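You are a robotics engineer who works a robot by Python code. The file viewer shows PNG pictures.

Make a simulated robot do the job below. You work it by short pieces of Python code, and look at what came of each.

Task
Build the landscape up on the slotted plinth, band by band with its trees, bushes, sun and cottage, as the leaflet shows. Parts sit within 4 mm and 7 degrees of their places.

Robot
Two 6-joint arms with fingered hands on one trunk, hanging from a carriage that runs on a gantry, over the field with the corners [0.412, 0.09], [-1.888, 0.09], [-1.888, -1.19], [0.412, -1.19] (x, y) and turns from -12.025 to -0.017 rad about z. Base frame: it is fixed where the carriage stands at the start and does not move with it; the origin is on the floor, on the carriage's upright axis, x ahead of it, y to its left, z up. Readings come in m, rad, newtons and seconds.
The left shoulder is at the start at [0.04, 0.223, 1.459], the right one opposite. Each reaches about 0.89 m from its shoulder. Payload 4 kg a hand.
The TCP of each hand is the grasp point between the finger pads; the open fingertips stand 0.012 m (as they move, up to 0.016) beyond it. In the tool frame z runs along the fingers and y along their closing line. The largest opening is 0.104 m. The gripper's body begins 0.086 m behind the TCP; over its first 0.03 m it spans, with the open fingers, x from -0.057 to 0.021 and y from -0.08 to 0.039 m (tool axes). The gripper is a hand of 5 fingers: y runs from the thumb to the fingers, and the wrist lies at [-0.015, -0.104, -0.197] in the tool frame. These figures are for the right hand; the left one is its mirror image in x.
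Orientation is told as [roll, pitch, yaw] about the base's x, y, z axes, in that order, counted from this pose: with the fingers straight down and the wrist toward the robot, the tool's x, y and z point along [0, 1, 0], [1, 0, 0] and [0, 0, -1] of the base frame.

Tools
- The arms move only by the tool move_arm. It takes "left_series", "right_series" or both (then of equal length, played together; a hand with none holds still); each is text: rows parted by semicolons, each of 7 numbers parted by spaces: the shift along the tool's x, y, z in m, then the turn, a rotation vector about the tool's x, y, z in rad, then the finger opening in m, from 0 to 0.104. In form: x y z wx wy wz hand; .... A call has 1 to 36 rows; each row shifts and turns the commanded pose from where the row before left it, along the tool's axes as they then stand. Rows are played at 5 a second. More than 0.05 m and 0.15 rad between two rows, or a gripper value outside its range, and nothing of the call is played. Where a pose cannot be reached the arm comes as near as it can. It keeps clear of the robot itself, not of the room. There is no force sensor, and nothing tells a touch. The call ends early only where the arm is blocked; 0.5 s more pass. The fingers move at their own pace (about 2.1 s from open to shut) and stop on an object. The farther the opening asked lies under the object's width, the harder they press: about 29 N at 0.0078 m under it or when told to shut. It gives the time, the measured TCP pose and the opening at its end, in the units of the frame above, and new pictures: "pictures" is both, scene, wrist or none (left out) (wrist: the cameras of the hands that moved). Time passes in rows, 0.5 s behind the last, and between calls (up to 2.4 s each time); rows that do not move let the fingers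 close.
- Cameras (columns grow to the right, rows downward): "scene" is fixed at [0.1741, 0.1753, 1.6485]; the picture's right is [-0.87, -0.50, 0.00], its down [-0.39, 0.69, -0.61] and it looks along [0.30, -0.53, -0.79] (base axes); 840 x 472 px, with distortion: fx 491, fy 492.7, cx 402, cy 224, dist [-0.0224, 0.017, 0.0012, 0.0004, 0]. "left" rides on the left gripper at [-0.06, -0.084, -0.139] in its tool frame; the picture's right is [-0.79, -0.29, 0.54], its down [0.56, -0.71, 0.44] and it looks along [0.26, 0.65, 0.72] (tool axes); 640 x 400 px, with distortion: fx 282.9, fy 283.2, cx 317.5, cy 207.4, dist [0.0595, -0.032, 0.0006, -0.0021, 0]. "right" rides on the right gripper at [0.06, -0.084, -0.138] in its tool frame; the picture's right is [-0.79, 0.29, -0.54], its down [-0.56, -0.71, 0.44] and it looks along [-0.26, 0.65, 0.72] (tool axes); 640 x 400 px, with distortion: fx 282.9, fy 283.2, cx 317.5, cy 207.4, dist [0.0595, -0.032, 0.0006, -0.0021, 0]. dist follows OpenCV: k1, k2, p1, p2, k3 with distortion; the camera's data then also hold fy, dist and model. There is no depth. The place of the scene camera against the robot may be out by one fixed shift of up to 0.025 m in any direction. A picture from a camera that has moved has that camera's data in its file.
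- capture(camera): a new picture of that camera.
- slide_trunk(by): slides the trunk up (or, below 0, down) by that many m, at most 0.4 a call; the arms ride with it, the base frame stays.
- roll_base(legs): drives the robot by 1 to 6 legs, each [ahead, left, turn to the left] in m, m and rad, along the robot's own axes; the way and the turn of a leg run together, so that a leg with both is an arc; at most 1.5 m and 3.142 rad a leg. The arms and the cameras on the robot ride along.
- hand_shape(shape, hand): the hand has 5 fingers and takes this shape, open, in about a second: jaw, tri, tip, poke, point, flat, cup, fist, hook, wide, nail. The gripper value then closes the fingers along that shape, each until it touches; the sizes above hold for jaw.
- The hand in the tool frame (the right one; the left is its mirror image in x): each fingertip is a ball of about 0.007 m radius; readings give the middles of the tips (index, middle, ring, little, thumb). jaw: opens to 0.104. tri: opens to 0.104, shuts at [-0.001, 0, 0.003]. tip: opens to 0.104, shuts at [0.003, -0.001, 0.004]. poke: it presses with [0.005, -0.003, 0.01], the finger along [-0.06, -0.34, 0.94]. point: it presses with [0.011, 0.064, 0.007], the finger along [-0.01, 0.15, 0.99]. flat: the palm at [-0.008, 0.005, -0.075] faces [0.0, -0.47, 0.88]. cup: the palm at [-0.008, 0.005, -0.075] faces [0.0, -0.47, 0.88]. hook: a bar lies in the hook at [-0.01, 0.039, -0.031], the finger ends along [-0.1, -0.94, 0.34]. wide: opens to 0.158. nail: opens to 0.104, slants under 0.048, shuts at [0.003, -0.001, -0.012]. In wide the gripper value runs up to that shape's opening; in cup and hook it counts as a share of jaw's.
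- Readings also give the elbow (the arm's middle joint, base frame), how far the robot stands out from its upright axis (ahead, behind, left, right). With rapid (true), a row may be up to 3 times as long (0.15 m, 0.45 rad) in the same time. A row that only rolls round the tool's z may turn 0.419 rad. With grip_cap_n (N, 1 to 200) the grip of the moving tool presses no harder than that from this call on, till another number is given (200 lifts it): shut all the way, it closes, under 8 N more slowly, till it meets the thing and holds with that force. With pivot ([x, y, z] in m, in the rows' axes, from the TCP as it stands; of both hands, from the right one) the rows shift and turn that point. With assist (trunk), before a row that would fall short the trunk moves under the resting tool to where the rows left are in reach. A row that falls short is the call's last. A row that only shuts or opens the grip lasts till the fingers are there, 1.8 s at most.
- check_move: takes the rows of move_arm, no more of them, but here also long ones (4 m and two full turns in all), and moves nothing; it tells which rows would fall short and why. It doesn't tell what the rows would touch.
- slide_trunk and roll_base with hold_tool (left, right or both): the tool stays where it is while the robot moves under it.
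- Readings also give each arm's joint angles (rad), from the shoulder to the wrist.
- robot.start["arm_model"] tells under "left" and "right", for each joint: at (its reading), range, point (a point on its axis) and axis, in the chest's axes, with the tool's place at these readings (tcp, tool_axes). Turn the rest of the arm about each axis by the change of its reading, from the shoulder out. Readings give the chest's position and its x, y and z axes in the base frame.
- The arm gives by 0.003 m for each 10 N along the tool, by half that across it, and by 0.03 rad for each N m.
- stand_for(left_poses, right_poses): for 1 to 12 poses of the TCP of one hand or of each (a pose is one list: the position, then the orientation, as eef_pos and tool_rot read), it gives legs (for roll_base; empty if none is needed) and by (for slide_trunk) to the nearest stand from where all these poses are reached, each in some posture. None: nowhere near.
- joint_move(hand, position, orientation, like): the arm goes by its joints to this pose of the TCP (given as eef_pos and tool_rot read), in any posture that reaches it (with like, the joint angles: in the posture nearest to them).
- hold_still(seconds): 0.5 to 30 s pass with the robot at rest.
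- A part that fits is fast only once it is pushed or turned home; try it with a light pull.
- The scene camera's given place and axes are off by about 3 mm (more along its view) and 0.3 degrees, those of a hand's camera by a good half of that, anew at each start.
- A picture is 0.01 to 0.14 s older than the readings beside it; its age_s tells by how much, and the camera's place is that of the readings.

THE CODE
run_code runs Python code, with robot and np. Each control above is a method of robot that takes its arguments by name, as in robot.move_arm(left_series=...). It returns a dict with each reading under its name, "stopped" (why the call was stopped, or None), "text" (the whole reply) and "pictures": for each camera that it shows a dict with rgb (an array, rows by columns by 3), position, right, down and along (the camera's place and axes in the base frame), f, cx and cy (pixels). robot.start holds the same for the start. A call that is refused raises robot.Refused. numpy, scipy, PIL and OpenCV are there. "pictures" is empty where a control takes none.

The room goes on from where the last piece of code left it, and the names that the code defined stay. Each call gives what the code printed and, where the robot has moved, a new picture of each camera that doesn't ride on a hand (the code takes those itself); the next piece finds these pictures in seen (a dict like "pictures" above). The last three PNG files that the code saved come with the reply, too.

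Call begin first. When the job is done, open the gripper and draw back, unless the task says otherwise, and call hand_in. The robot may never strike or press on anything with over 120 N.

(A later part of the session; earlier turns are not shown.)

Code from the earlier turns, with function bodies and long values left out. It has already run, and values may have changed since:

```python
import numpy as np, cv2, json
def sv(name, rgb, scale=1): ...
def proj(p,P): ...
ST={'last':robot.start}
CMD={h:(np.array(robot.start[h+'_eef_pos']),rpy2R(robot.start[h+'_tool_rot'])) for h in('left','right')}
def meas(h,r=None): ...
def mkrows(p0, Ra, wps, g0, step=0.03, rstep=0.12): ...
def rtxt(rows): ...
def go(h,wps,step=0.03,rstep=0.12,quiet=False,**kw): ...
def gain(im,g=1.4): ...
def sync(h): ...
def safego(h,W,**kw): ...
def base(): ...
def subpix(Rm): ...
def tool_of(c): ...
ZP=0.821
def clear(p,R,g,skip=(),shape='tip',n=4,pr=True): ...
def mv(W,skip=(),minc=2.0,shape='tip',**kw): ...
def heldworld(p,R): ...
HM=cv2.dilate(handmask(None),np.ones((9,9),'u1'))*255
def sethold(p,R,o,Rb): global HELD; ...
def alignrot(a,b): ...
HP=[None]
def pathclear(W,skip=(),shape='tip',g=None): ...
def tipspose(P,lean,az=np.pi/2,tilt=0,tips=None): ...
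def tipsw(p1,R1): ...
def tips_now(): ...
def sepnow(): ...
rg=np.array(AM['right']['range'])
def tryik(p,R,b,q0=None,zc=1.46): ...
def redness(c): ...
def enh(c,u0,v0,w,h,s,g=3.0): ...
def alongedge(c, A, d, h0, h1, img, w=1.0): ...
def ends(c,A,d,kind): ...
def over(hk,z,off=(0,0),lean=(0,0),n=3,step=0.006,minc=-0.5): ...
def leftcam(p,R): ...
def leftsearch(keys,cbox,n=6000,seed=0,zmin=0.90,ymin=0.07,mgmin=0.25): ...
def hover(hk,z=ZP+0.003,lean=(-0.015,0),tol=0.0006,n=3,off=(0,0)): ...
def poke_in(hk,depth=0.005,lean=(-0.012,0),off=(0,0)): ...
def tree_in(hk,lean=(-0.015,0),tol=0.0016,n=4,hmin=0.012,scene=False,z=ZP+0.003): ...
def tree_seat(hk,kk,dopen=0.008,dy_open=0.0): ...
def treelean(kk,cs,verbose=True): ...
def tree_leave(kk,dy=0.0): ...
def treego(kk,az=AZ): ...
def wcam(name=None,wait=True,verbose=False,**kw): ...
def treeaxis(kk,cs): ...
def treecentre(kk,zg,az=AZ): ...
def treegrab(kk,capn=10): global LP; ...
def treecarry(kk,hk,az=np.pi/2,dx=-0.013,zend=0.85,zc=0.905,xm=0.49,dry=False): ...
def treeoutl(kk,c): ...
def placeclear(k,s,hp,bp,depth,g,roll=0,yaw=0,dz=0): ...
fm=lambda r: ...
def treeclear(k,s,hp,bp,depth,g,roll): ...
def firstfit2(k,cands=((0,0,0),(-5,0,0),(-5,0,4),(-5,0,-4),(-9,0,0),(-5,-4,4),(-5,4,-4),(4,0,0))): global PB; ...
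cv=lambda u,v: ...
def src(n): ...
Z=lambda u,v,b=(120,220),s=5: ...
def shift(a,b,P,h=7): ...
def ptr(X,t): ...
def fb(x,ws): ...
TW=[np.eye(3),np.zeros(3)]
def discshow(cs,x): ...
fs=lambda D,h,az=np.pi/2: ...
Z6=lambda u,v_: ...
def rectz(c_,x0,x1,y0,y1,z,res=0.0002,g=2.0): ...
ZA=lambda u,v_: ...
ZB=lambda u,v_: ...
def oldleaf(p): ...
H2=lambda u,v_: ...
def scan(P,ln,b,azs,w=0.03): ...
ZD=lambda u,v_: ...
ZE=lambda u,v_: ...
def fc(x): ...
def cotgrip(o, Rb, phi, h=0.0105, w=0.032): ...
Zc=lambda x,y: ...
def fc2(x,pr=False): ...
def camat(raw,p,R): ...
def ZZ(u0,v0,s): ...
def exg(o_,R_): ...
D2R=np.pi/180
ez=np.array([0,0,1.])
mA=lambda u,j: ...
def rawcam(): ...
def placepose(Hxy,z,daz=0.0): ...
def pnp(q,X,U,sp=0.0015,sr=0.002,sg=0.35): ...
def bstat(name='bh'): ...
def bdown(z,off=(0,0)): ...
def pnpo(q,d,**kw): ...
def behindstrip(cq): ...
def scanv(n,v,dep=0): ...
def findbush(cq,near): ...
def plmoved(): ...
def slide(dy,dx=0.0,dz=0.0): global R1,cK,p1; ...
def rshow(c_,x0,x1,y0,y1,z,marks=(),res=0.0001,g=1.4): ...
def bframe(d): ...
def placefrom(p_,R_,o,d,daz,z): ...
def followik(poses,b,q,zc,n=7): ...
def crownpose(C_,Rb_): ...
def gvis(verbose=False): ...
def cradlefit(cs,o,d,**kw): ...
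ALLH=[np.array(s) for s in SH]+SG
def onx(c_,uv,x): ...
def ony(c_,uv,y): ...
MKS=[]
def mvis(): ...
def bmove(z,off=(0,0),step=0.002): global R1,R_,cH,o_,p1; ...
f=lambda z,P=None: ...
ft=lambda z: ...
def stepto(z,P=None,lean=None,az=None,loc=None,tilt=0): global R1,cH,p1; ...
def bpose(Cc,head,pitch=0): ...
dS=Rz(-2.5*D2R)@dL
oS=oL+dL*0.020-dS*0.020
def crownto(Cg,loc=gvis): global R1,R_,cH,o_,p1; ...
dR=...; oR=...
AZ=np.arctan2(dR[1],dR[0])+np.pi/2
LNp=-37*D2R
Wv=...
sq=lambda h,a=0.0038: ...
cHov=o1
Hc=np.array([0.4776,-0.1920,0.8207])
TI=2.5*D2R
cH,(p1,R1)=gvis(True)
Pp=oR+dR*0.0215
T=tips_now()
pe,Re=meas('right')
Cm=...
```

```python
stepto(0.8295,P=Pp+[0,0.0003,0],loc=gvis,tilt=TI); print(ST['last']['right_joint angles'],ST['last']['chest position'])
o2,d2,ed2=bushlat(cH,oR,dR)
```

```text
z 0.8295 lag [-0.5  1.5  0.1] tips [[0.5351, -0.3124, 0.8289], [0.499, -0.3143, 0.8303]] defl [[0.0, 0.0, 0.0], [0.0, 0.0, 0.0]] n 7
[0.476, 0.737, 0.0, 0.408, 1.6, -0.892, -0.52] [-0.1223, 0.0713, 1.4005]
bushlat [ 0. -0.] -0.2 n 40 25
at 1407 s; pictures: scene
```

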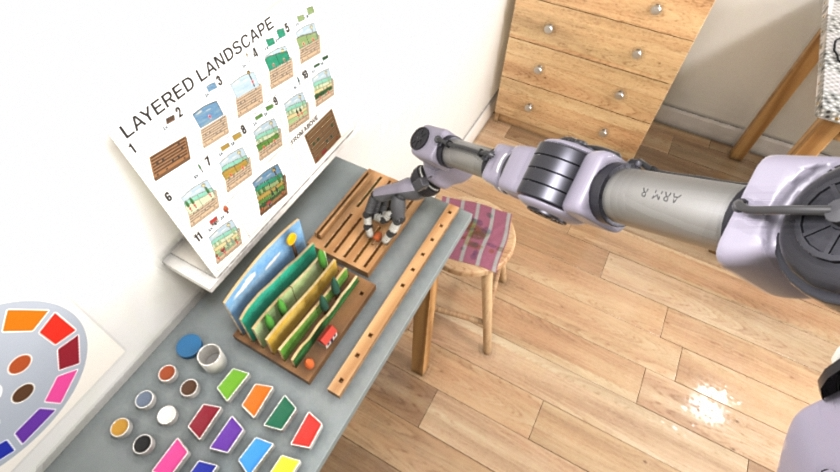

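```python
CMD['right']=(p1,R1); go('right',[(p1+[0,0,0.018],R1,None,4)],quiet=True)
pk,Rk=tipspose([Pp[0],Pp[1],0.829],LNp,az=AZ,tilt=TI,tips=T); ph2,Rh2=placefrom(pk,Rk,oR,dR,-5,ZP+0.013)
path=[(pk,Rk),(pk+[0,0,0.02],Rk),Wv[0],Wv[1],(ph2+[-0.012,-0.045,0.008],Rh2),(ph2,Rh2),(ph2+[0,0,-0.026],Rh2)]
for z_ in (1.40,1.38,1.37,1.35):
    q0_=tryik(pk,Rk,base(),np.array(ST['last']['right_joint angles']),zc=z_); print(z_,q0_,followik(path,base(),q0_[0],z_))
print(ST['last']['left_eef_pos'])
```

```text
1.4 (array([ 0.51,  0.73,  0.  ,  0.38,  1.58, -0.89, -0.53]), np.float64(1.6), 0.34) None
1.38 (array([ 0.3 ,  0.77,  0.  ,  0.72,  1.56, -0.86, -0.28]), np.float64(0.0), 0.69) (array([-0.25,  0.61,  0.  ,  1.56,  1.57, -0.26, -2.05]), 0.71, np.float64(0.6700000000000002), np.float64(0.17))
1.37 (array([ 0.25,  0.79,  0.  ,  0.81,  1.55, -0.85, -0.21]), np.float64(0.0), 0.78) (array([-0.27,  0.62,  0.  ,  1.6 ,  1.48, -0.25, -1.94]), 0.75, np.float64(0.6499999999999999), np.float64(0.14))
1.35 (array([ 0.17,  0.83,  0.  ,  0.95,  1.55, -0.83, -0.1 ]), np.float64(0.0), 0.91) (array([-0.3 ,  0.64,  0.  ,  1.67,  1.3 , -0.24, -1.74]), 0.7, np.float64(0.5), np.float64(0.1))
[-0.0196, 0.3747, 0.8589]
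at 1408 s; pictures: scene
```

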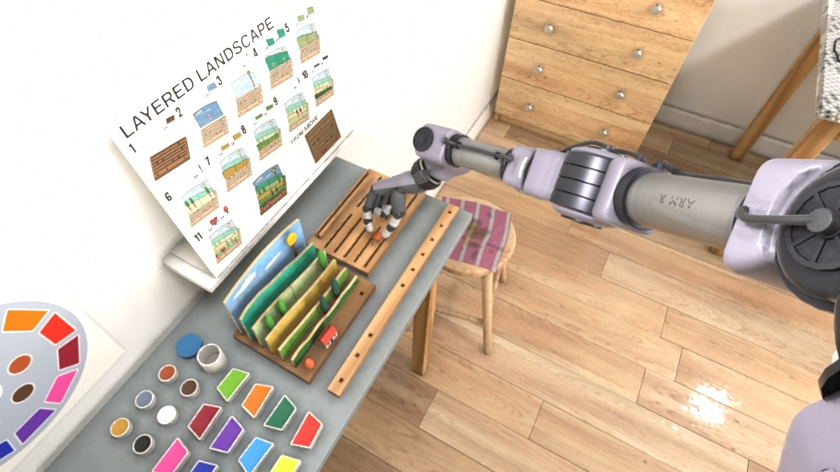

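```python
p,R=CMD['right']; go('right',[(p+[0,0,0.02],R,None,3)],quiet=True)
r=robot.slide_trunk(by=-0.018); ST['last']=r; sync('left'); sync('right'); print(r['stopped'],r['chest position'],r['right_joint angles'])
cH,(p1,R1)=gvis(True); CMD['right']=(p1,R1); T=tips_now(); print(tipsw(p1,R1))
mv([tipspose([Pp[0],Pp[1],0.841],LNp,az=AZ,tilt=TI,tips=T)],step=0.006,quiet=True); cH,(p1,R1)=gvis(True)
for z in (0.836,0.833,0.831,0.8298): stepto(z,loc=gvis,tilt=TI)
print(ST['last']['right_joint angles'],ST['last']['chest position'])
o2,d2,ed2=bushlat(cH,oR,dR)
sv('b.png',bushshow(cH,oR,dR,w=110,s=7))
```

```text
None [-0.1212, 0.0712, 1.384] [0.201, 0.813, 0.0, 0.871, 1.578, -0.833, -0.176]
locref 7 [0.99, 1.0, 1.0, 1.0, 0.99, 0.99, 1.0] corr [-2.   1.2  0.6 -2.7  0.5  1.9] rms 0.1
[[ 0.5353 -0.3135  0.8472]
 [ 0.4991 -0.3154  0.8486]]
path clearance (5.6, 'bush1', 'index0')
locref 7 [0.99, 0.99, 1.0, 1.0, 1.0, 0.98, 1.0] corr [-3.   0.8  1.3 -1.5  0.3  0.7] rms 0.1
z 0.836 lag [ 0.4 -0.7  0.5] tips [[0.536, -0.315, 0.8358], [0.4999, -0.3168, 0.8373]] defl [[0.0, 0.0, 0.0], [0.0, 0.0, 0.0]] n 7
z 0.833 lag [-0.4  0.4 -1. ] tips [[0.5352, -0.3139, 0.8313], [0.4991, -0.3157, 0.8327]] defl [[0.0, 0.0, 0.0], [0.0, 0.0, 0.0]] n 7
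z 0.831 lag [ 0.1 -0.5  0.1] tips [[0.5357, -0.3148, 0.8303], [0.4996, -0.3166, 0.8318]] defl [[0.0, 0.0, 0.0], [0.0, 0.0, 0.0]] n 7
z 0.8298 lag [-0.5  0.4  0.3] tips [[0.5351, -0.3139, 0.8293], [0.499, -0.3157, 0.8308]] defl [[0.0, 0.0, 0.0], [0.0, 0.0, 0.0]] n 7
[0.276, 0.777, 0.0, 0.737, 1.576, -0.843, -0.278] [-0.1213, 0.0713, 1.384]
bushlat [ 0.2 -0. ] 0.3 n 35 25
at 1418 s; pictures: scene, b.png
```

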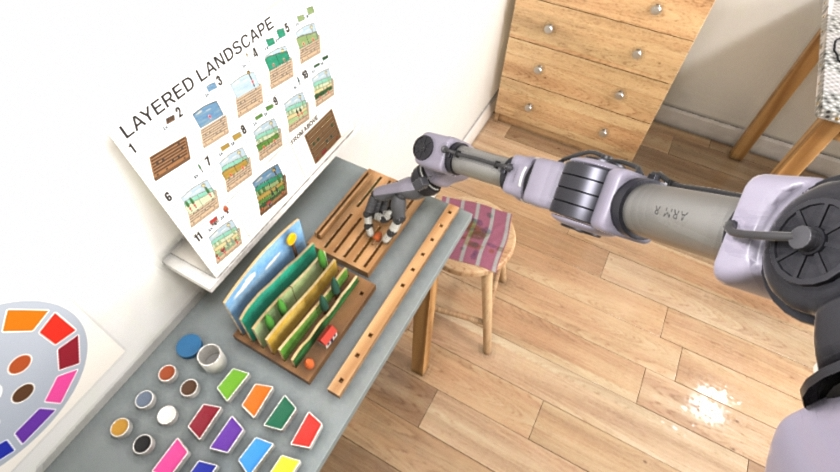

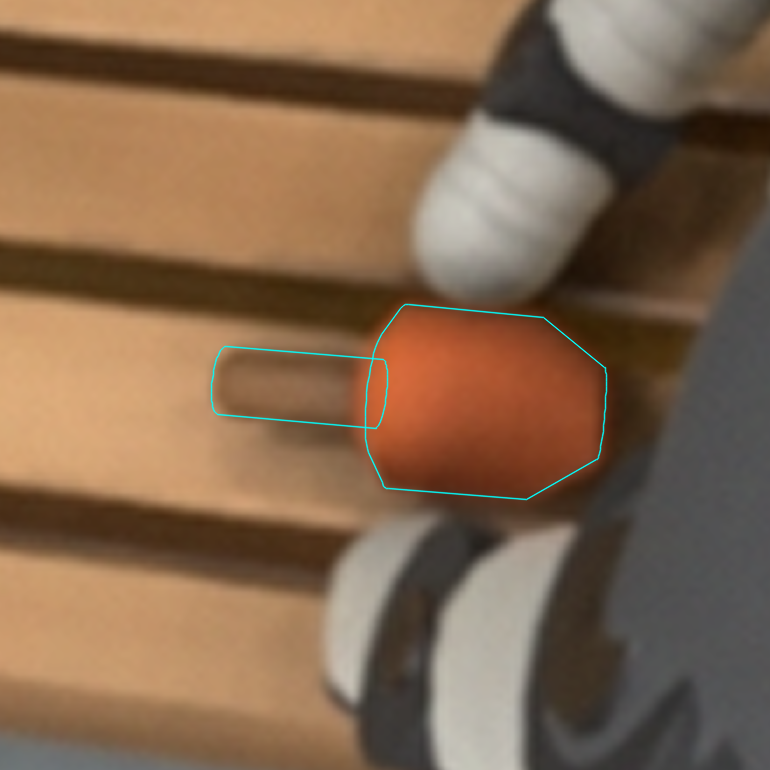

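```python
stepto(0.8290,loc=gvis,tilt=TI)
ph2,Rh2=placefrom(p1,R1,oR,dR,-5,ZP+0.013)
Wc=[(p1+[0,0,0.006],R1),(p1+[-0.004,0,0.022],R1),Wv[0],Wv[1],(ph2+[-0.012,-0.045,0.008],Rh2),(ph2+[-0.002,-0.006,0.003],Rh2),(ph2,Rh2)]
CMD['right']=(p1,R1); sethold(p1,R1,oR,bframe(dR)); HP[0]=(np.array([[0,0,0.003],[0,0,0.009],[0,0,0.018],[0,0,0.026]]),np.array([.003,.003,.008,.008]))
print(pathclear(Wc[1:],skip=['bush1'],g=0.015)); HP[0]=None
rows,_,_,_=mkrows(p1,R1,Wc,0.021,0.05,0.15); print(len(rows),robot.check_move(right_series=rtxt(rows))['text'])
print(len(mkrows(p1,R1,Wc,0.021,0.02,0.12)[0]))
for z in (0.0,-0.006,-0.0115):
    pz,Rz_=placefrom(p1,R1,oR,dR,-5,ZP+z); print(z,clear(pz,Rz_,0.015,skip=['bush1'],pr=False)[:3],clear(pz,Rz_,0.022,skip=['bush1'],pr=False)[:3])
```

```text
z 0.829 lag [ 0.1 -0.3  0.1] tips [[0.5357, -0.3146, 0.8283], [0.4996, -0.3165, 0.8298]] defl [[0.0, 0.0, 0.0], [0.0, 0.0, 0.0]] n 7
(4.5, 'rack', 'held')
20 every row is in reach
right fingertips at the last pose, as now bent (base frame): [[0.479, -0.178, 0.856], [0.443, -0.197, 0.897], [0.445, -0.204, 0.914], [0.448, -0.21, 0.93], [0.474, -0.213, 0.857]]
25
0.0 [(12.8, 'dgR', 'index0'), (14.5, 'plinth', 'thumb0'), (23.9, 'd1', 'index0')] [(12.2, 'dgR', 'index0'), (13.8, 'plinth', 'thumb0'), (22.1, 'd1', 'index0')]
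-0.006 [(8.5, 'plinth', 'thumb0'), (12.2, 'dgR', 'index0'), (24.6, 'd1', 'index0')] [(7.8, 'plinth', 'thumb0'), (11.6, 'dgR', 'index0'), (22.7, 'd1', 'index0')]
-0.0115 [(3.0, 'plinth', 'thumb0'), (11.9, 'dgR', 'index0'), (24.5, 'table', 'thumb0')] [(2.3, 'plinth', 'thumb0'), (11.3, 'dgR', 'index0'), (23.0, 'rack', 'thumb0')]
at 1419 s; pictures: scene
```

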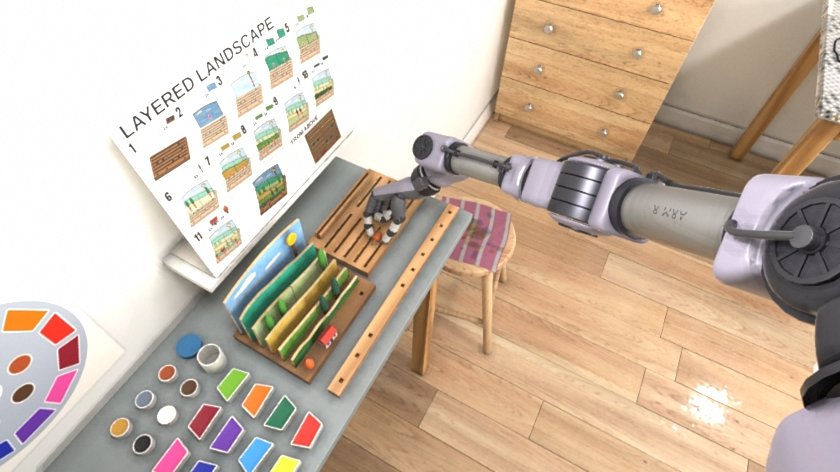

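```python
CMD['right']=(p1,R1)
r=go('right',[(None,None,0.0,3)],quiet=True,grip_cap_n=2.5); print(r['time'],tips_now()[[0,4]],sepnow(),r['right_opening'])
cG,(pG,RG)=gvis(True); print(ST['last']['time'],np.round(tipsw(pG,RG),4),sepnow()); TG=tips_now()
oG,dG3,_,edG=bushfit([cG],oR,dR,so=(0.002,0.001,0.0001),sd=0.03,sc=1e-5,masks=[tipmask(cG)],extra=lambda o,d:[d[2]/0.003])
print('crown',oG+dG3*0.0215,'tips mid',tipsw(pG,RG).mean(0))
sethold(pG,RG,oG,bframe(dG3)); p1,R1=pG,RG; CMD['right']=(p1,R1)
ims=[bushshow(cG,oG,dG3,edG[0],w=100,s=7)]
if 0.0255<sepnow()<0.031:
    go('right',[(p1+[0,0,0.005],R1,None,2)],quiet=True); cG1,(p1,R1)=gvis(); o_,R_=heldworld(p1,R1); o2,d2,ed2=bushlat(cG1,o_,R_[:,2]); print(ST['last']['time'],sepnow(),tips_now()[[0,4]])
    ims.append(bushshow(cG1,o_,R_[:,2],ed2,w=100,s=7))
sv('a.png',np.hstack(ims))
```

```text
1420.4 [[ 0.0071  0.0121  0.0046]
 [ 0.0004 -0.014   0.0029]] 0.02699981481417974 0.01
locref 7 [0.99, 0.99, 0.99, 0.99, 0.99, 0.97, 1.0] corr [-2.6  0.4 -0.  -1.7  0.3  1.3] rms 0.08
1420.9 [[ 0.5304 -0.3141  0.8291]
 [ 0.5037 -0.3177  0.8299]] 0.02699981481417974
bushfit o [ 0.5197 -0.294   0.8291] d [-0.1343 -0.9909 -0.0001] cam [-0. -0. -0.] n [(30, 8)] rms [0.98]
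crown [ 0.5168 -0.3153  0.8291] tips mid [ 0.5171 -0.3159  0.8295]
bushlat [0.2 0.1] -2.7 n 32 13
1422.3 0.02699981481417974 [[ 0.0071  0.0121  0.0046]
 [ 0.0004 -0.014   0.0029]]
at 1422 s; pictures: scene, a.png
```

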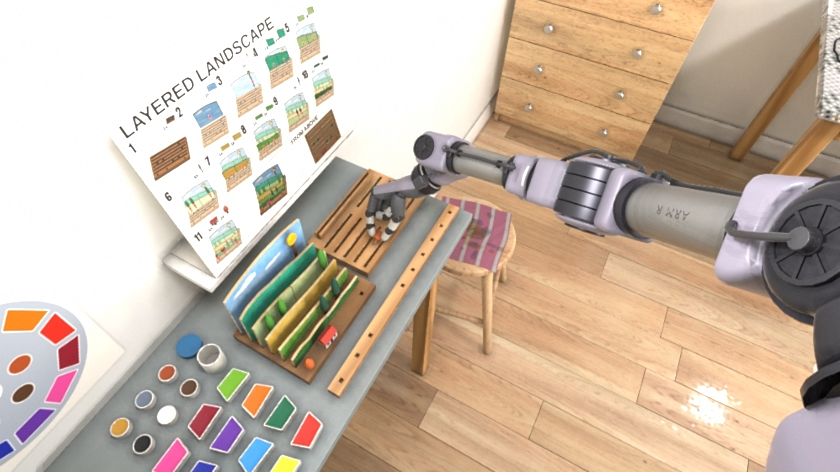

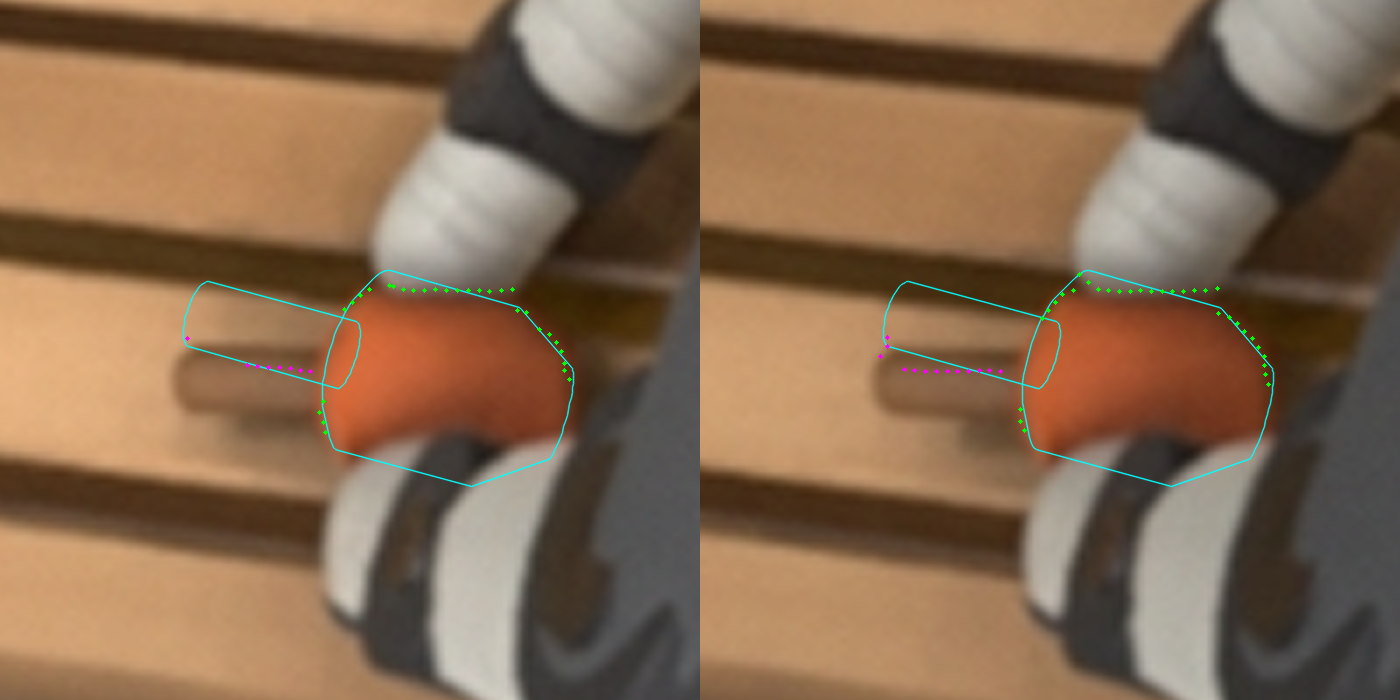

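```python
d0_=np.array([np.sin(8*D2R),-np.cos(8*D2R),0]); o0_=np.array([0.5171,-0.3153,0.8291])-d0_*0.0215
oG,dG3,_,edG=bushfit([cG],o0_,d0_,so=(0.002,0.001,0.0001),sd=0.03,sc=1e-5,rng=2.5,masks=[tipmask(cG)],extra=lambda o,d:[d[2]/0.003])
print('crown',oG+dG3*0.0215,'tips mid',tipsw(pG,RG).mean(0),np.degrees(np.arctan2(dG3[0],-dG3[1])))
sethold(pG,RG,oG,bframe(dG3)); o_,R_=heldworld(p1,R1); o2,d2,ed2=bushlat(cG1,o_,R_[:,2],rng=2)
sv('b.png',np.hstack([bushshow(cG,oG,dG3,edG[0],w=80,s=9),bushshow(cG1,o_,R_[:,2],ed2,w=80,s=9)]))
```

```text
bushfit o [ 0.5136 -0.2939  0.8291] d [ 0.1217 -0.9926  0.0003] cam [-0. -0. -0.] n [(31, 25)] rms [0.59]
crown [ 0.5163 -0.3153  0.8291] tips mid [ 0.5171 -0.3159  0.8295] 6.990645833621383
bushlat [ 0.1 -0. ] -0.4 n 33 28
at 1422 s; pictures: b.png
```

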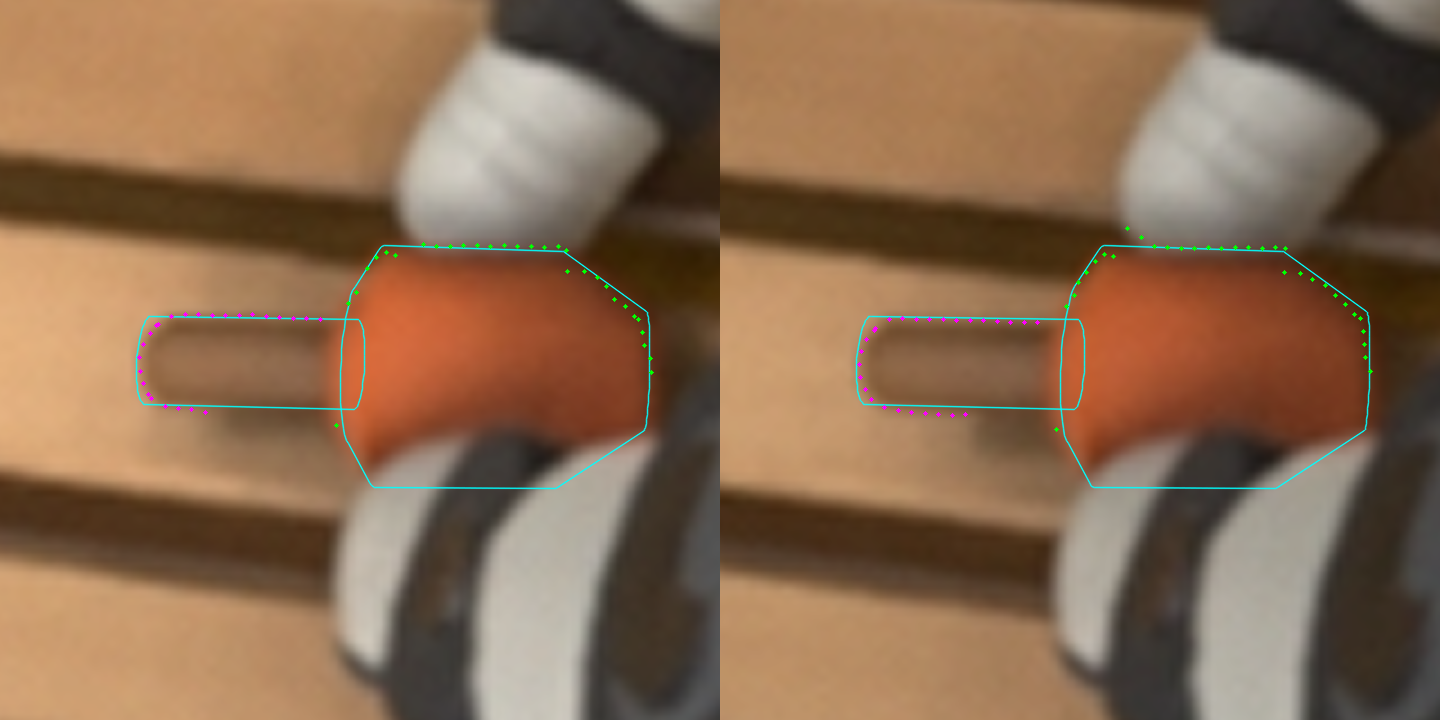

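```python
ph2,Rh2=placefrom(pG,RG,oG,dG3,-5,ZP+0.013); CMD['right']=(p1,R1)
Wc=[(p1+[-0.004,0,0.018],R1),Wv[0],Wv[1],(ph2+[-0.012,-0.045,0.008],Rh2),(ph2+[-0.002,-0.006,0.003],Rh2),(ph2,Rh2)]
fk=followik([(p1,R1)]+Wc+[(ph2+[0,0,-0.026],Rh2)],base(),np.array(ST['last']['right_joint angles']),1.384); print(fk)
HP[0]=(np.array([[0,0,0.003],[0,0,0.009],[0,0,0.018],[0,0,0.026]]),np.array([.003,.003,.008,.008]))
pc_=pathclear(Wc,skip=['bush1'],g=0.015); print(pc_); HP[0]=None
print(clear(ph2+[0,0,-0.0245],Rh2,0.015,skip=['bush1'],pr=False)[:3])
assert fk is not None and pc_[0]>3
r=safego('right',Wc,step=0.02,rstep=0.12,quiet=True); print(r['time'],sepnow(),tips_now()[[0,4]],r['right_joint angles'])
cH,(p1,R1)=mvis(); o_,R_=heldworld(p1,R1); print('foot',np.round((o_-[*Hc[:2],ZP])*1000,1),'lean',np.round(np.degrees(R_[:2,2]),1))
o2,d2,ed2=bushlat(cH,o_,R_[:,2],rng=2.5); print('foot',np.round((o2-[*Hc[:2],ZP])*1000,1),'lean',np.round(np.degrees(d2[:2]),1))
cH0=cH
sv('a.png',np.hstack([bushshow(cG1,*[(a if i==0 else a[:,2]) for i,a in enumerate(heldworld(*tool_of(cG1)))],w=90,s=8),bushshow(cH,o_,R_[:,2],ed2,w=90,s=8,extra=[sq([*Hc[:2],ZP])])]))
```

```text
(array([-0.23,  0.66,  0.  ,  1.49,  2.01, -0.29, -2.38]), 0.3, np.float64(0.7100000000000002), np.float64(0.17))
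(9.1, 'rack', 'held')
[(2.2, 'plinth', 'thumb0'), (12.1, 'dgR', 'index0'), (23.7, 'table', 'thumb0')]
1427.6 0.02699981481417974 [[ 0.0071  0.0121  0.0046]
 [ 0.0004 -0.014   0.0029]] [-0.291, 0.696, 0.0, 1.616, 1.791, -0.215, -2.124]
locmk 13 rms 2.04 shift [ 1.   0.3 -0.4]
foot [ 2.1 -0.4 13.9] lean [-0.3 -0. ]
bushlat [0.2 0.4] -0.2 n 32 32
foot [ 2.3 -0.6 14.3] lean [-0.3  0.1]
at 1428 s; pictures: scene, a.png
```

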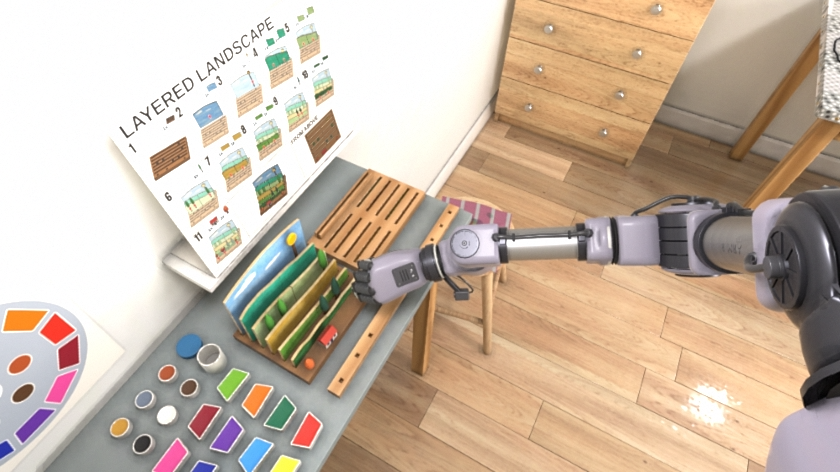

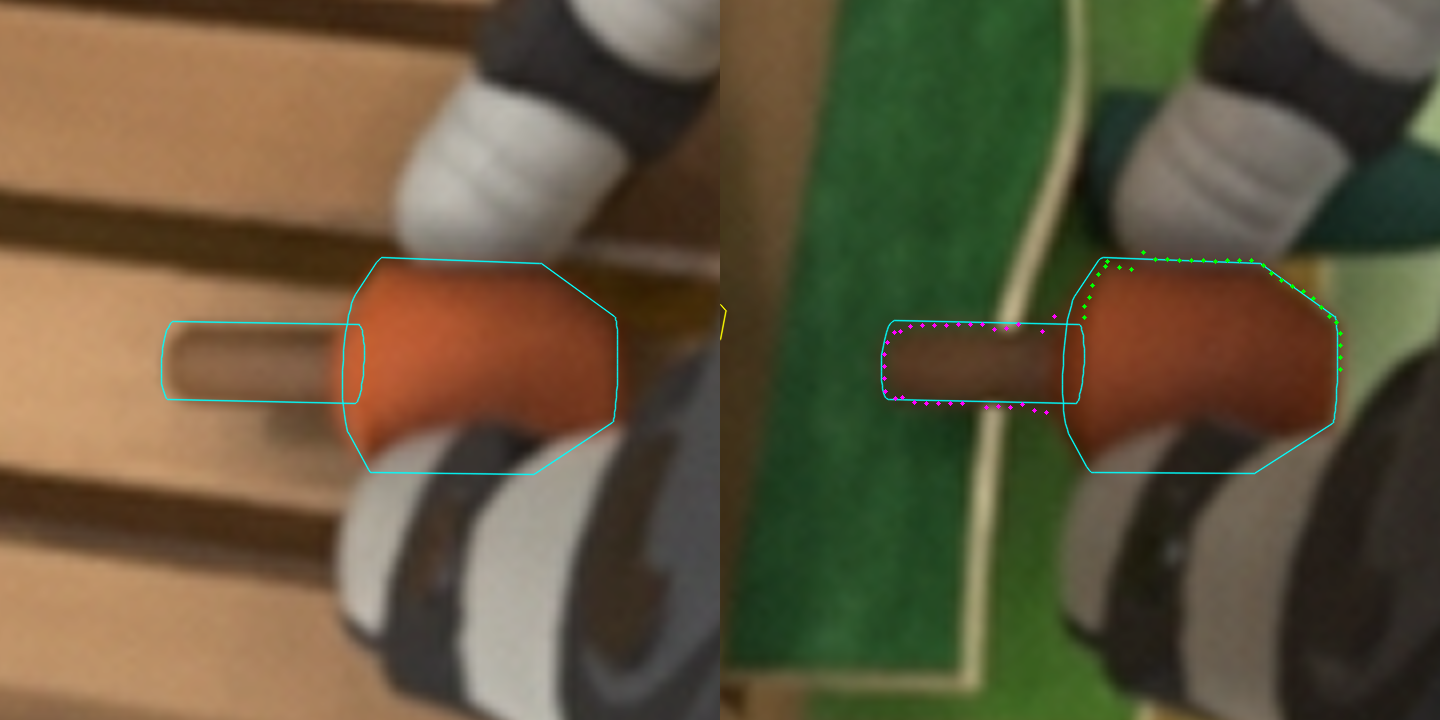

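```python
def mkres(q):
    out=[]
    for P,A,B,T_ in MKS:
        u=proj(q,P)[0]
        if not(12<u[0]<628 and 12<u[1]<388) or HM[int(u[1]),int(u[0])]: out.append(None); continue
        s=subpix(cv2.matchTemplate(vpatch(q,P,A,B,26),T_,cv2.TM_CCOEFF_NORMED))
        out.append(None if not s else (round((s[0]-12)/2,2),round((s[1]-12)/2,2),round(float(s[2]),2)))
    return out
for m_,r_ in zip(MKS,mkres(cH0)): print(m_[0],np.round(proj(cH0,m_[0])[0]),r_)
im=gain(cH0['rgb'],1.3).copy(); im=cv2.resize(im,None,fx=2.5,fy=2.5)
for i,m_ in enumerate(MKS):
    u=proj(cH0,m_[0])[0]*2.5; cv2.rectangle(im,(int(u[0])-17,int(u[1])-17),(int(u[0])+17,int(u[1])+17),(255,255,0),1); cv2.putText(im,str(i),(int(u[0])+18,int(u[1])),0,0.5,(255,255,0))
sv('c.png',im[:,250:1150])
```

```text
[ 0.4189 -0.1293  0.817 ] [220. 110.] (np.float32(-0.04), np.float32(0.12), 0.99)
[ 0.4694 -0.0908  0.8313] [275. 128.] (np.float32(0.12), np.float32(0.03), 1.0)
[ 0.4694 -0.0729  0.8318] [278. 110.] (np.float32(0.1), np.float32(0.09), 0.99)
[ 0.4871 -0.0982  0.822 ] [267. 151.] (np.float32(0.05), np.float32(0.17), 0.99)
[ 0.498  -0.2118  0.8212] [244. 304.] (np.float32(-0.31), np.float32(-0.03), 0.97)
[ 0.498  -0.2112  0.8398] [274. 304.] (np.float32(-0.09), np.float32(0.3), 0.96)
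[ 0.521  -0.2113  0.8495] [295. 311.] (np.float32(4.83), np.float32(-5.29), 0.94)
[ 0.545  -0.2107  0.861 ] [314. 317.] None
[ 0.4912 -0.2365  0.821 ] [232. 348.] (np.float32(-0.24), np.float32(0.18), 0.99)
[ 0.5031 -0.2365  0.7959] [197. 348.] (np.float32(-0.61), np.float32(0.4), 0.98)
[ 0.5022 -0.2456  0.821 ] [235. 368.] (np.float32(0.02), np.float32(-0.25), 0.99)
[ 0.51   -0.125   0.8426] [294. 196.] (np.float32(-0.08), np.float32(-0.02), 0.99)
[ 0.4184 -0.0852  0.817 ] [235.  57.] (np.float32(0.1), np.float32(-0.15), 0.99)
at 1428 s; pictures: c.png
```

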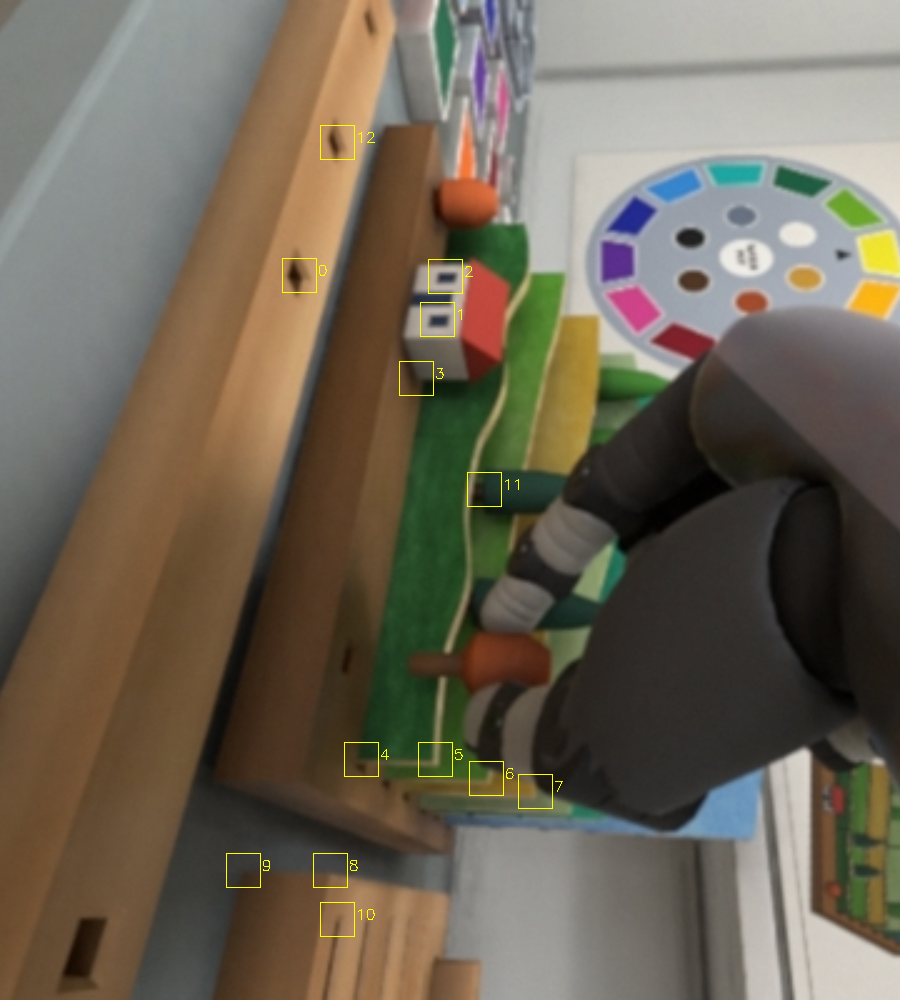

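```python
keep=[m_[0] for i,m_ in enumerate(MKS) if i not in (5,6,7)]; setmk(cHov,keep+[ALLH[3]])
cH=locmk(cH0,True); cH=locmk(cH,True); p1,R1=tool_of(cH); o_,R_=heldworld(p1,R1)
o2,d2,ed2=bushlat(cH,o_,R_[:,2],rng=2)
sethold(p1,R1,o2,bframe(d2) if False else alignrot(R_[:,2],d2)@R_); o_,R_=heldworld(p1,R1); Rpl=alignrot(R_[:,2],ez)@R_
print('foot',np.round((o_-[*Hc[:2],ZP])*1000,1),holepos(cH,[*Hc[:2],ZP]))
def bstep(z,off=(0,0)):
    bmove(z,off); o2,d2,ed=bushlat(cH,o_,R_[:,2],rng=2); print('   t',ST['last']['time'],'hole',holepos(cH,[*Hc[:2],ZP]) if z>0.004 else '')
    return bushshow(cH,o_,R_[:,2],ed,w=70,s=8,extra=[sq([*Hc[:2],ZP])],g=1.8)
ims=[bstep(0.007),bstep(0.004),bstep(0.002)]
sv('b.png',np.hstack(ims))
```

```text
locmk 11 rms 0.17 shift [0.1 0.1 0.1]
locmk 11 rms 0.15 shift [ 0.1  0.  -0.1]
bushlat [0.2 0.4] -0.2 n 32 32
foot [ 2.5 -0.5 14.3] (array([ 0.4774, -0.1922,  0.821 ]), 0.9559522867202759)
locmk 11 rms 0.35 shift [ 0.5  0.3 -0.1]
foot [-0.7  0.4  6.7] lean [-0.3  0.1] thumb [ 0.0004 -0.014   0.0029] sep 0.027
bushlat [-0.  -0.2] -0.1 n 29 31
   t 1429.7 hole (array([ 0.4767, -0.1924,  0.821 ]), 0.9206134676933289)
locmk 11 rms 0.47 shift [ 0.6  0.4 -0. ]
foot [-0.  -0.7  3.9] lean [-0.3  0.1] thumb [ 0.0004 -0.014   0.0029] sep 0.027
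bushlat [ 0.  -0.1] -0.1 n 32 31
   t 1431.1 hole 
locmk 10 rms 0.54 shift [0.3 0.3 0.6]
foot [0.2 0.7 1.9] lean [-0.3  0. ] thumb [ 0.0004 -0.014   0.0029] sep 0.027
bushlat [-0.  -0.1] -0.1 n 30 26
   t 1432.5 hole
at 1432 s; pictures: scene, b.png
```

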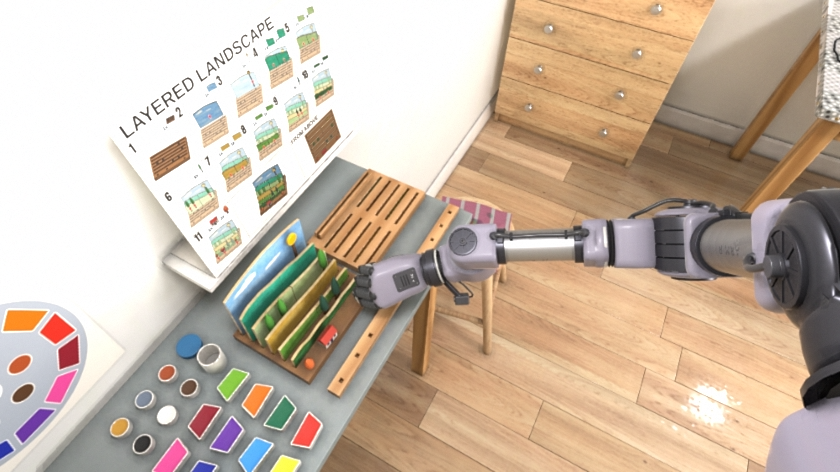

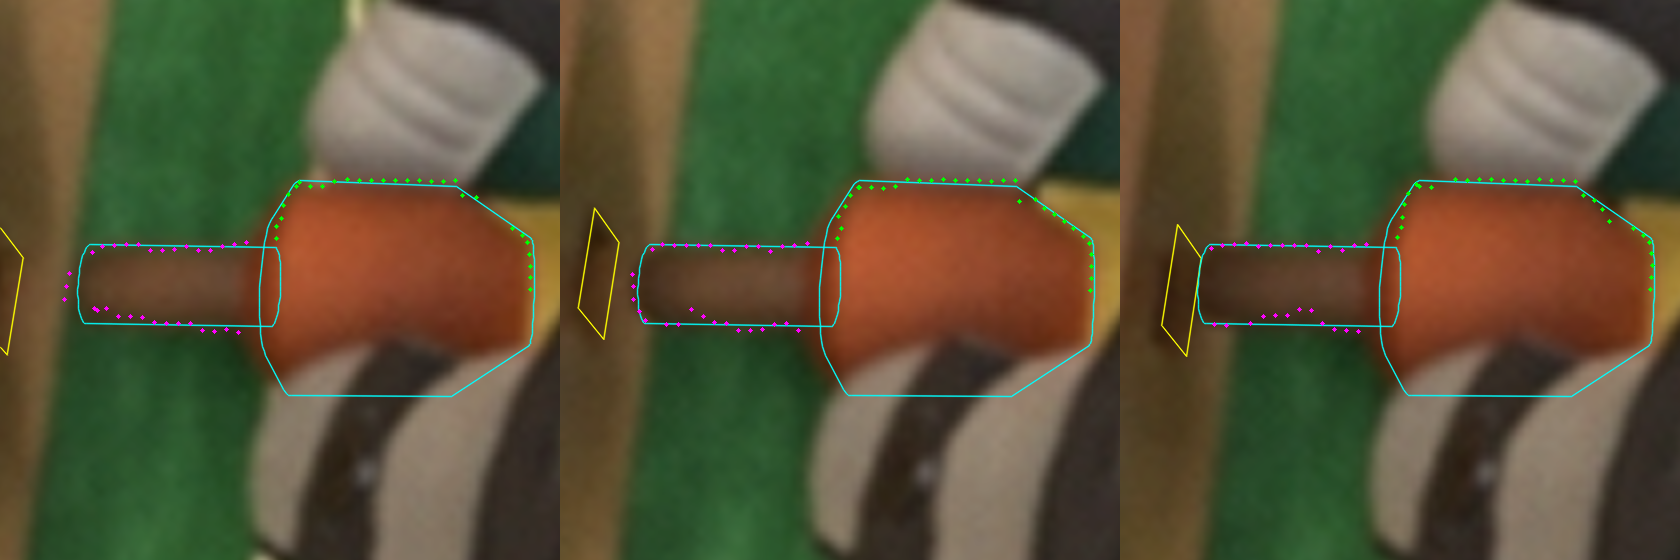

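```python
for m_,r_ in zip(MKS,mkres(cH)): print(m_[0],np.round(proj(cH,m_[0])[0]),r_)
full=list(MKS)
for drop in ((10,),(10,8),(10,8,6)):
    MKS[:]=[m_ for i,m_ in enumerate(full) if i not in drop]; c_=locmk(locmk(cH),True); print(drop,'foot',np.round((heldworld(*tool_of(c_))[0]-[*Hc[:2],ZP])*1000,1))
MKS[:]=full
pe,Re=meas('right'); print('enc',np.round((heldworld(pe,Re)[0]-[*Hc[:2],ZP])*1000,1))
```

```text
[ 0.4189 -0.1293  0.817 ] [244. 115.] (np.float32(-0.03), np.float32(0.43), 0.98)
[ 0.4694 -0.0908  0.8313] [292. 131.] (np.float32(0.05), np.float32(-0.06), 0.99)
[ 0.4694 -0.0729  0.8318] [294. 114.] (np.float32(-0.15), np.float32(-0.06), 0.98)
[ 0.4871 -0.0982  0.822 ] [283. 154.] (np.float32(0.07), np.float32(-0.24), 0.98)
[ 0.498  -0.2118  0.8212] [265. 307.] (np.float32(-0.51), np.float32(0.33), 0.97)
[ 0.4912 -0.2365  0.821 ] [255. 352.] (np.float32(-0.57), np.float32(0.6), 0.99)
[ 0.5031 -0.2365  0.7959] [219. 352.] (np.float32(1.36), np.float32(0.83), 0.95)
[ 0.5022 -0.2456  0.821 ] [257. 371.] (np.float32(-0.44), np.float32(2.06), 0.87)
[ 0.51   -0.125   0.8426] [309. 199.] (np.float32(0.53), np.float32(-0.3), 0.97)
[ 0.4184 -0.0852  0.817 ] [256.  61.] (np.float32(0.0), np.float32(-0.23), 0.98)
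[ 0.42   -0.2489  0.817 ] [179. 383.] (np.float32(0.01), np.float32(-0.94), 0.95)
locmk 9 rms 0.43 shift [-0.  0.  0.]
(10,) foot [0.4 1.  1.8]
locmk 8 rms 0.46 shift [-0.  0.  0.]
(10, 8) foot [0.4 1.  1.9]
locmk 7 rms 0.12 shift [-0.1  0.   0. ]
(10, 8, 6) foot [0.3 1.  2. ]
enc [ 1.  -0.8  1.3]
at 1432 s; pictures: none, as the robot has not moved
```

```python
MKS[:]=[m_ for i,m_ in enumerate(full) if i not in (10,8,6,7)]
cH=locmk(locmk(cH)); p1,R1=tool_of(cH)
def rstep_(e):
    global cH,p1,R1,o_,R_,oS,dS
    CMD['right']=(p1,R1); go('right',[(p1+np.array(e)/1000,R1,None,3)],quiet=True); cH,(p1,R1)=mvis(); o_,R_=heldworld(p1,R1)
    oS,dS,ed=bushlat(cH,o_,R_[:,2],rng=2); print('  t',ST['last']['time'],'foot',np.round((o_-[*Hc[:2],ZP])*1000,1),'seen',np.round((oS-[*Hc[:2],ZP])*1000,1),'lean',np.round(np.degrees(dS[:2]),1),'tips',tips_now()[[0,4]].tolist())
    return bushshow(cH,o_,R_[:,2],ed,w=70,s=8,extra=[sq([*Hc[:2],ZP])],g=1.8)
ims=[rstep_((-0.15,-0.4,-1.3))]
ft_=(o_-[*Hc[:2],ZP])*1000
if np.abs(ft_[:2]).max()<0.9:
    ims.append(rstep_((0,0,-1.3))); 
    if np.linalg.norm(oS-o_)<0.0006: ims.append(rstep_((0,0,-1.3)))
sv('a.png',np.hstack(ims))
```

```text
locmk 7 rms 0.15 shift [ 0.   1.  -0.5]
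bushlat [-0.1 -0. ] 0.1 n 31 24
  t 1433.8 foot [0.2 0.9 1.1] seen [0.2 1.  1. ] lean [-0.4  0.1] tips [[0.0071, 0.0121, 0.0046], [0.0004, -0.014, 0.0029]]
locmk 7 rms 0.14 shift [0.2 0.8 0.3]
bushlat [-0.1 -0.1] 0.3 n 31 23
  t 1434.9 foot [ 0.9 -0.   0.1] seen [ 0.8  0.1 -0. ] lean [-0.3 -0.1] tips [[0.0071, 0.0121, 0.0046], [0.0004, -0.014, 0.0029]]
locmk 7 rms 0.18 shift [0.  0.6 0.2]
bushlat [-0.  -0.1] 0.1 n 32 20
  t 1436.2 foot [ 0.8  0.  -1. ] seen [ 0.8  0.1 -1.2] lean [-0.4  0.1] tips [[0.0071, 0.0121, 0.0046], [0.0004, -0.014, 0.0029]]
at 1436 s; pictures: scene, a.png
```

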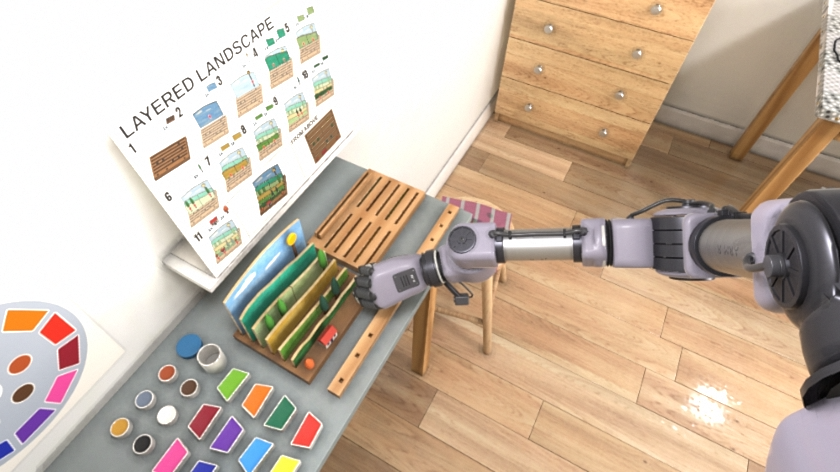

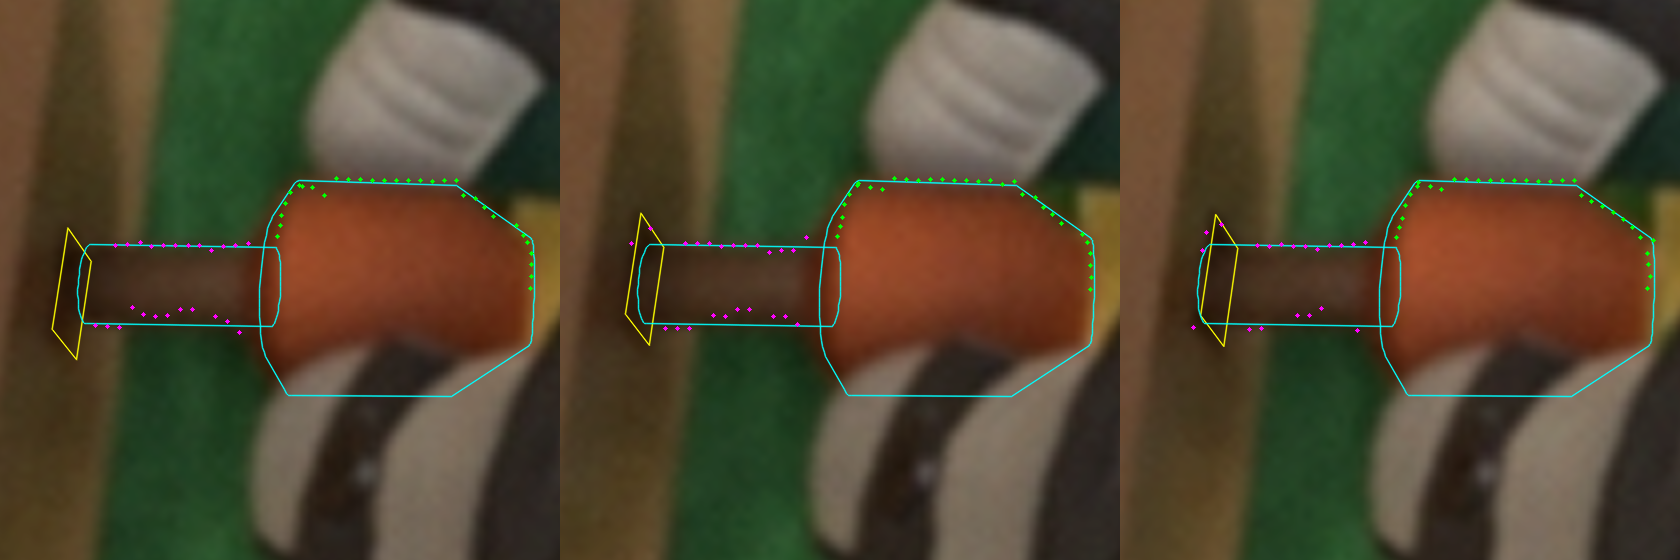

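```python
ims=[]; z0=o_[2]
for e in ((-0.4,0,-1.2),(0,0,-1.3),(0,0,-1.5)):
    ims.append(rstep_(e)); prog=(z0-o_[2])*1000; z0=o_[2]
    if np.linalg.norm(oS-o_)>0.0007 or prog<0.5: print('check!'); break
sv('b.png',np.hstack(ims))
```

```text
locmk 6 rms 0.14 shift [ 0.8  0.1 -0.6]
bushlat [-0.1 -0.2] -0.8 n 27 24
  t 1437.5 foot [-0.7  0.3 -2.6] seen [-0.7  0.1 -2.8] lean [-0.6  0.9] tips [[0.0071, 0.0121, 0.0046], [0.0004, -0.014, 0.0029]]
locmk 6 rms 0.16 shift [ 0.8  1.2 -0.8]
bushlat [-0.   0.2] -0.0 n 30 22
  t 1438.7 foot [-0.1 -0.5 -3.6] seen [-0.  -0.5 -3.3] lean [-0.4  0.2] tips [[0.0071, 0.0121, 0.0046], [0.0004, -0.014, 0.0029]]
locmk 6 rms 0.13 shift [ 0.2  0.4 -0.4]
bushlat [0.1 0.6] -0.4 n 30 17
  t 1439.9 foot [ 0.6  0.3 -5.1] seen [ 0.7  0.2 -4.5] lean [-0.5  0.5] tips [[0.0071, 0.0121, 0.0046], [0.0004, -0.014, 0.0029]]
at 1440 s; pictures: scene, b.png
```

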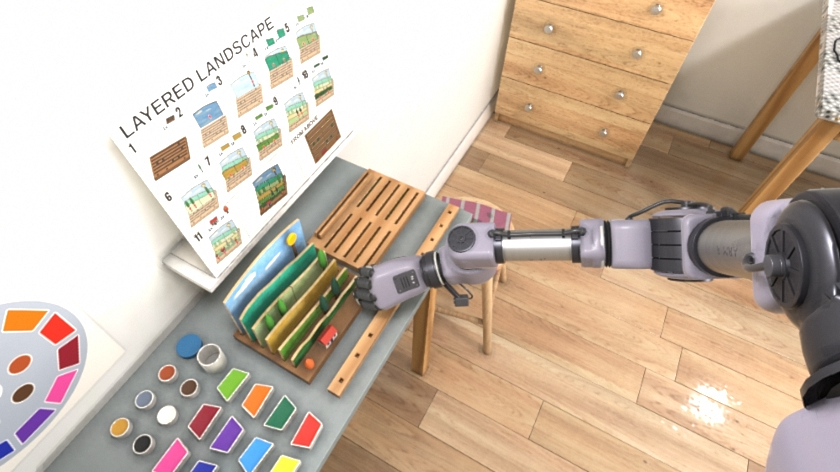

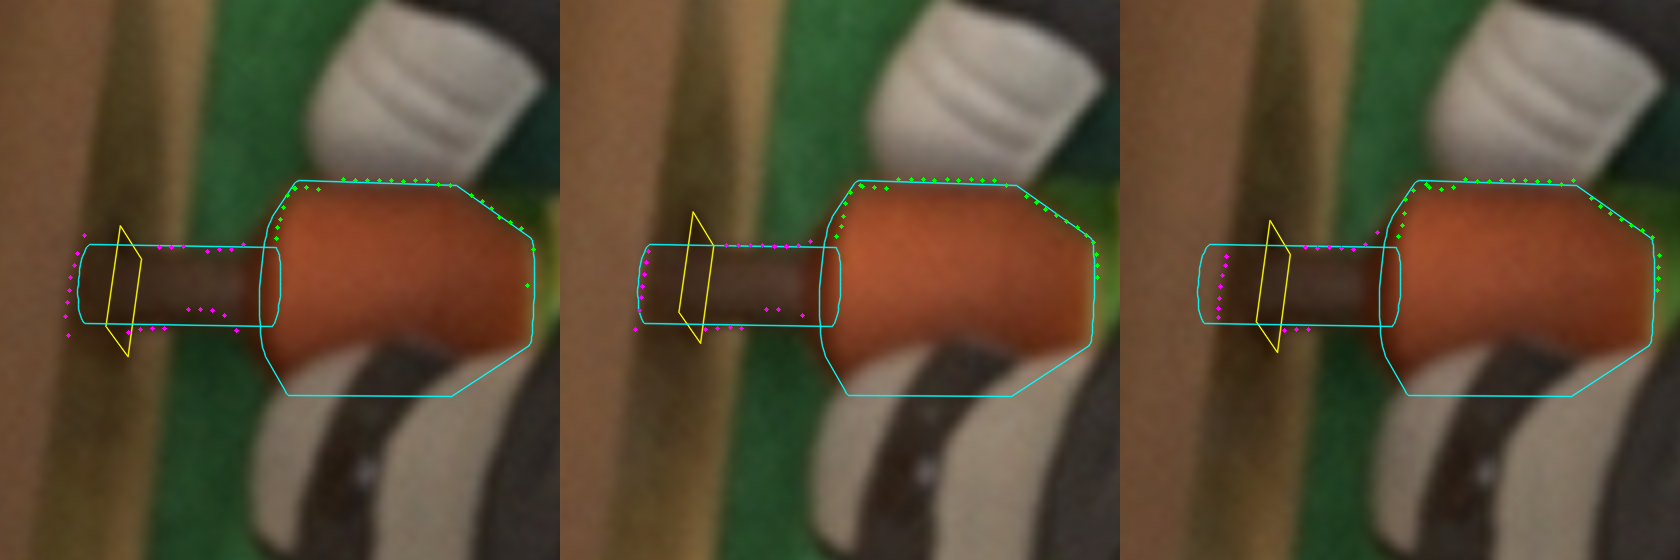

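```python
ims=[]; z0=o_[2]
for dz_ in (-2,-2,-1.5):
    ft_=(o_-[*Hc[:2],ZP])*1000
    ims.append(rstep_((-0.3*ft_[0],-0.3*ft_[1],dz_))); prog=(z0-o_[2])*1000; z0=o_[2]
    if prog<0.4*abs(dz_): print('check!'); break
sv('a.png',np.hstack(ims))
```

```text
locmk 5 rms 0.15 shift [ 1.2  0.  -0.5]
bushlat [0.3 0.5] -1.8 n 30 7
  t 1441.2 foot [ 0.1  0.7 -7.1] seen [ 0.5 -0.2 -6.6] lean [-0.9  1.9] tips [[0.0071, 0.0121, 0.0046], [0.0004, -0.014, 0.0029]]
locmk 5 rms 0.13 shift [1.  0.2 0.4]
bushlat [0.2 0.3] -1.6 n 29 6
  t 1442.4 foot [ 0.1  0.5 -8.7] seen [ 0.4 -0.2 -8.3] lean [-0.9  1.7] tips [[0.0071, 0.0121, 0.0046], [0.0004, -0.014, 0.0029]]
locmk 4 rms 0.13 shift [0.7 0.2 0.4]
bushlat [0.4 0.2] -2.8 n 26 3
  t 1443.8 foot [  0.3   0.5 -10.5] seen [  0.8  -0.7 -10.2] lean [-1.2  2.9] tips [[0.0071, 0.0121, 0.0046], [0.0004, -0.014, 0.0029]]
at 1444 s; pictures: scene, a.png
```

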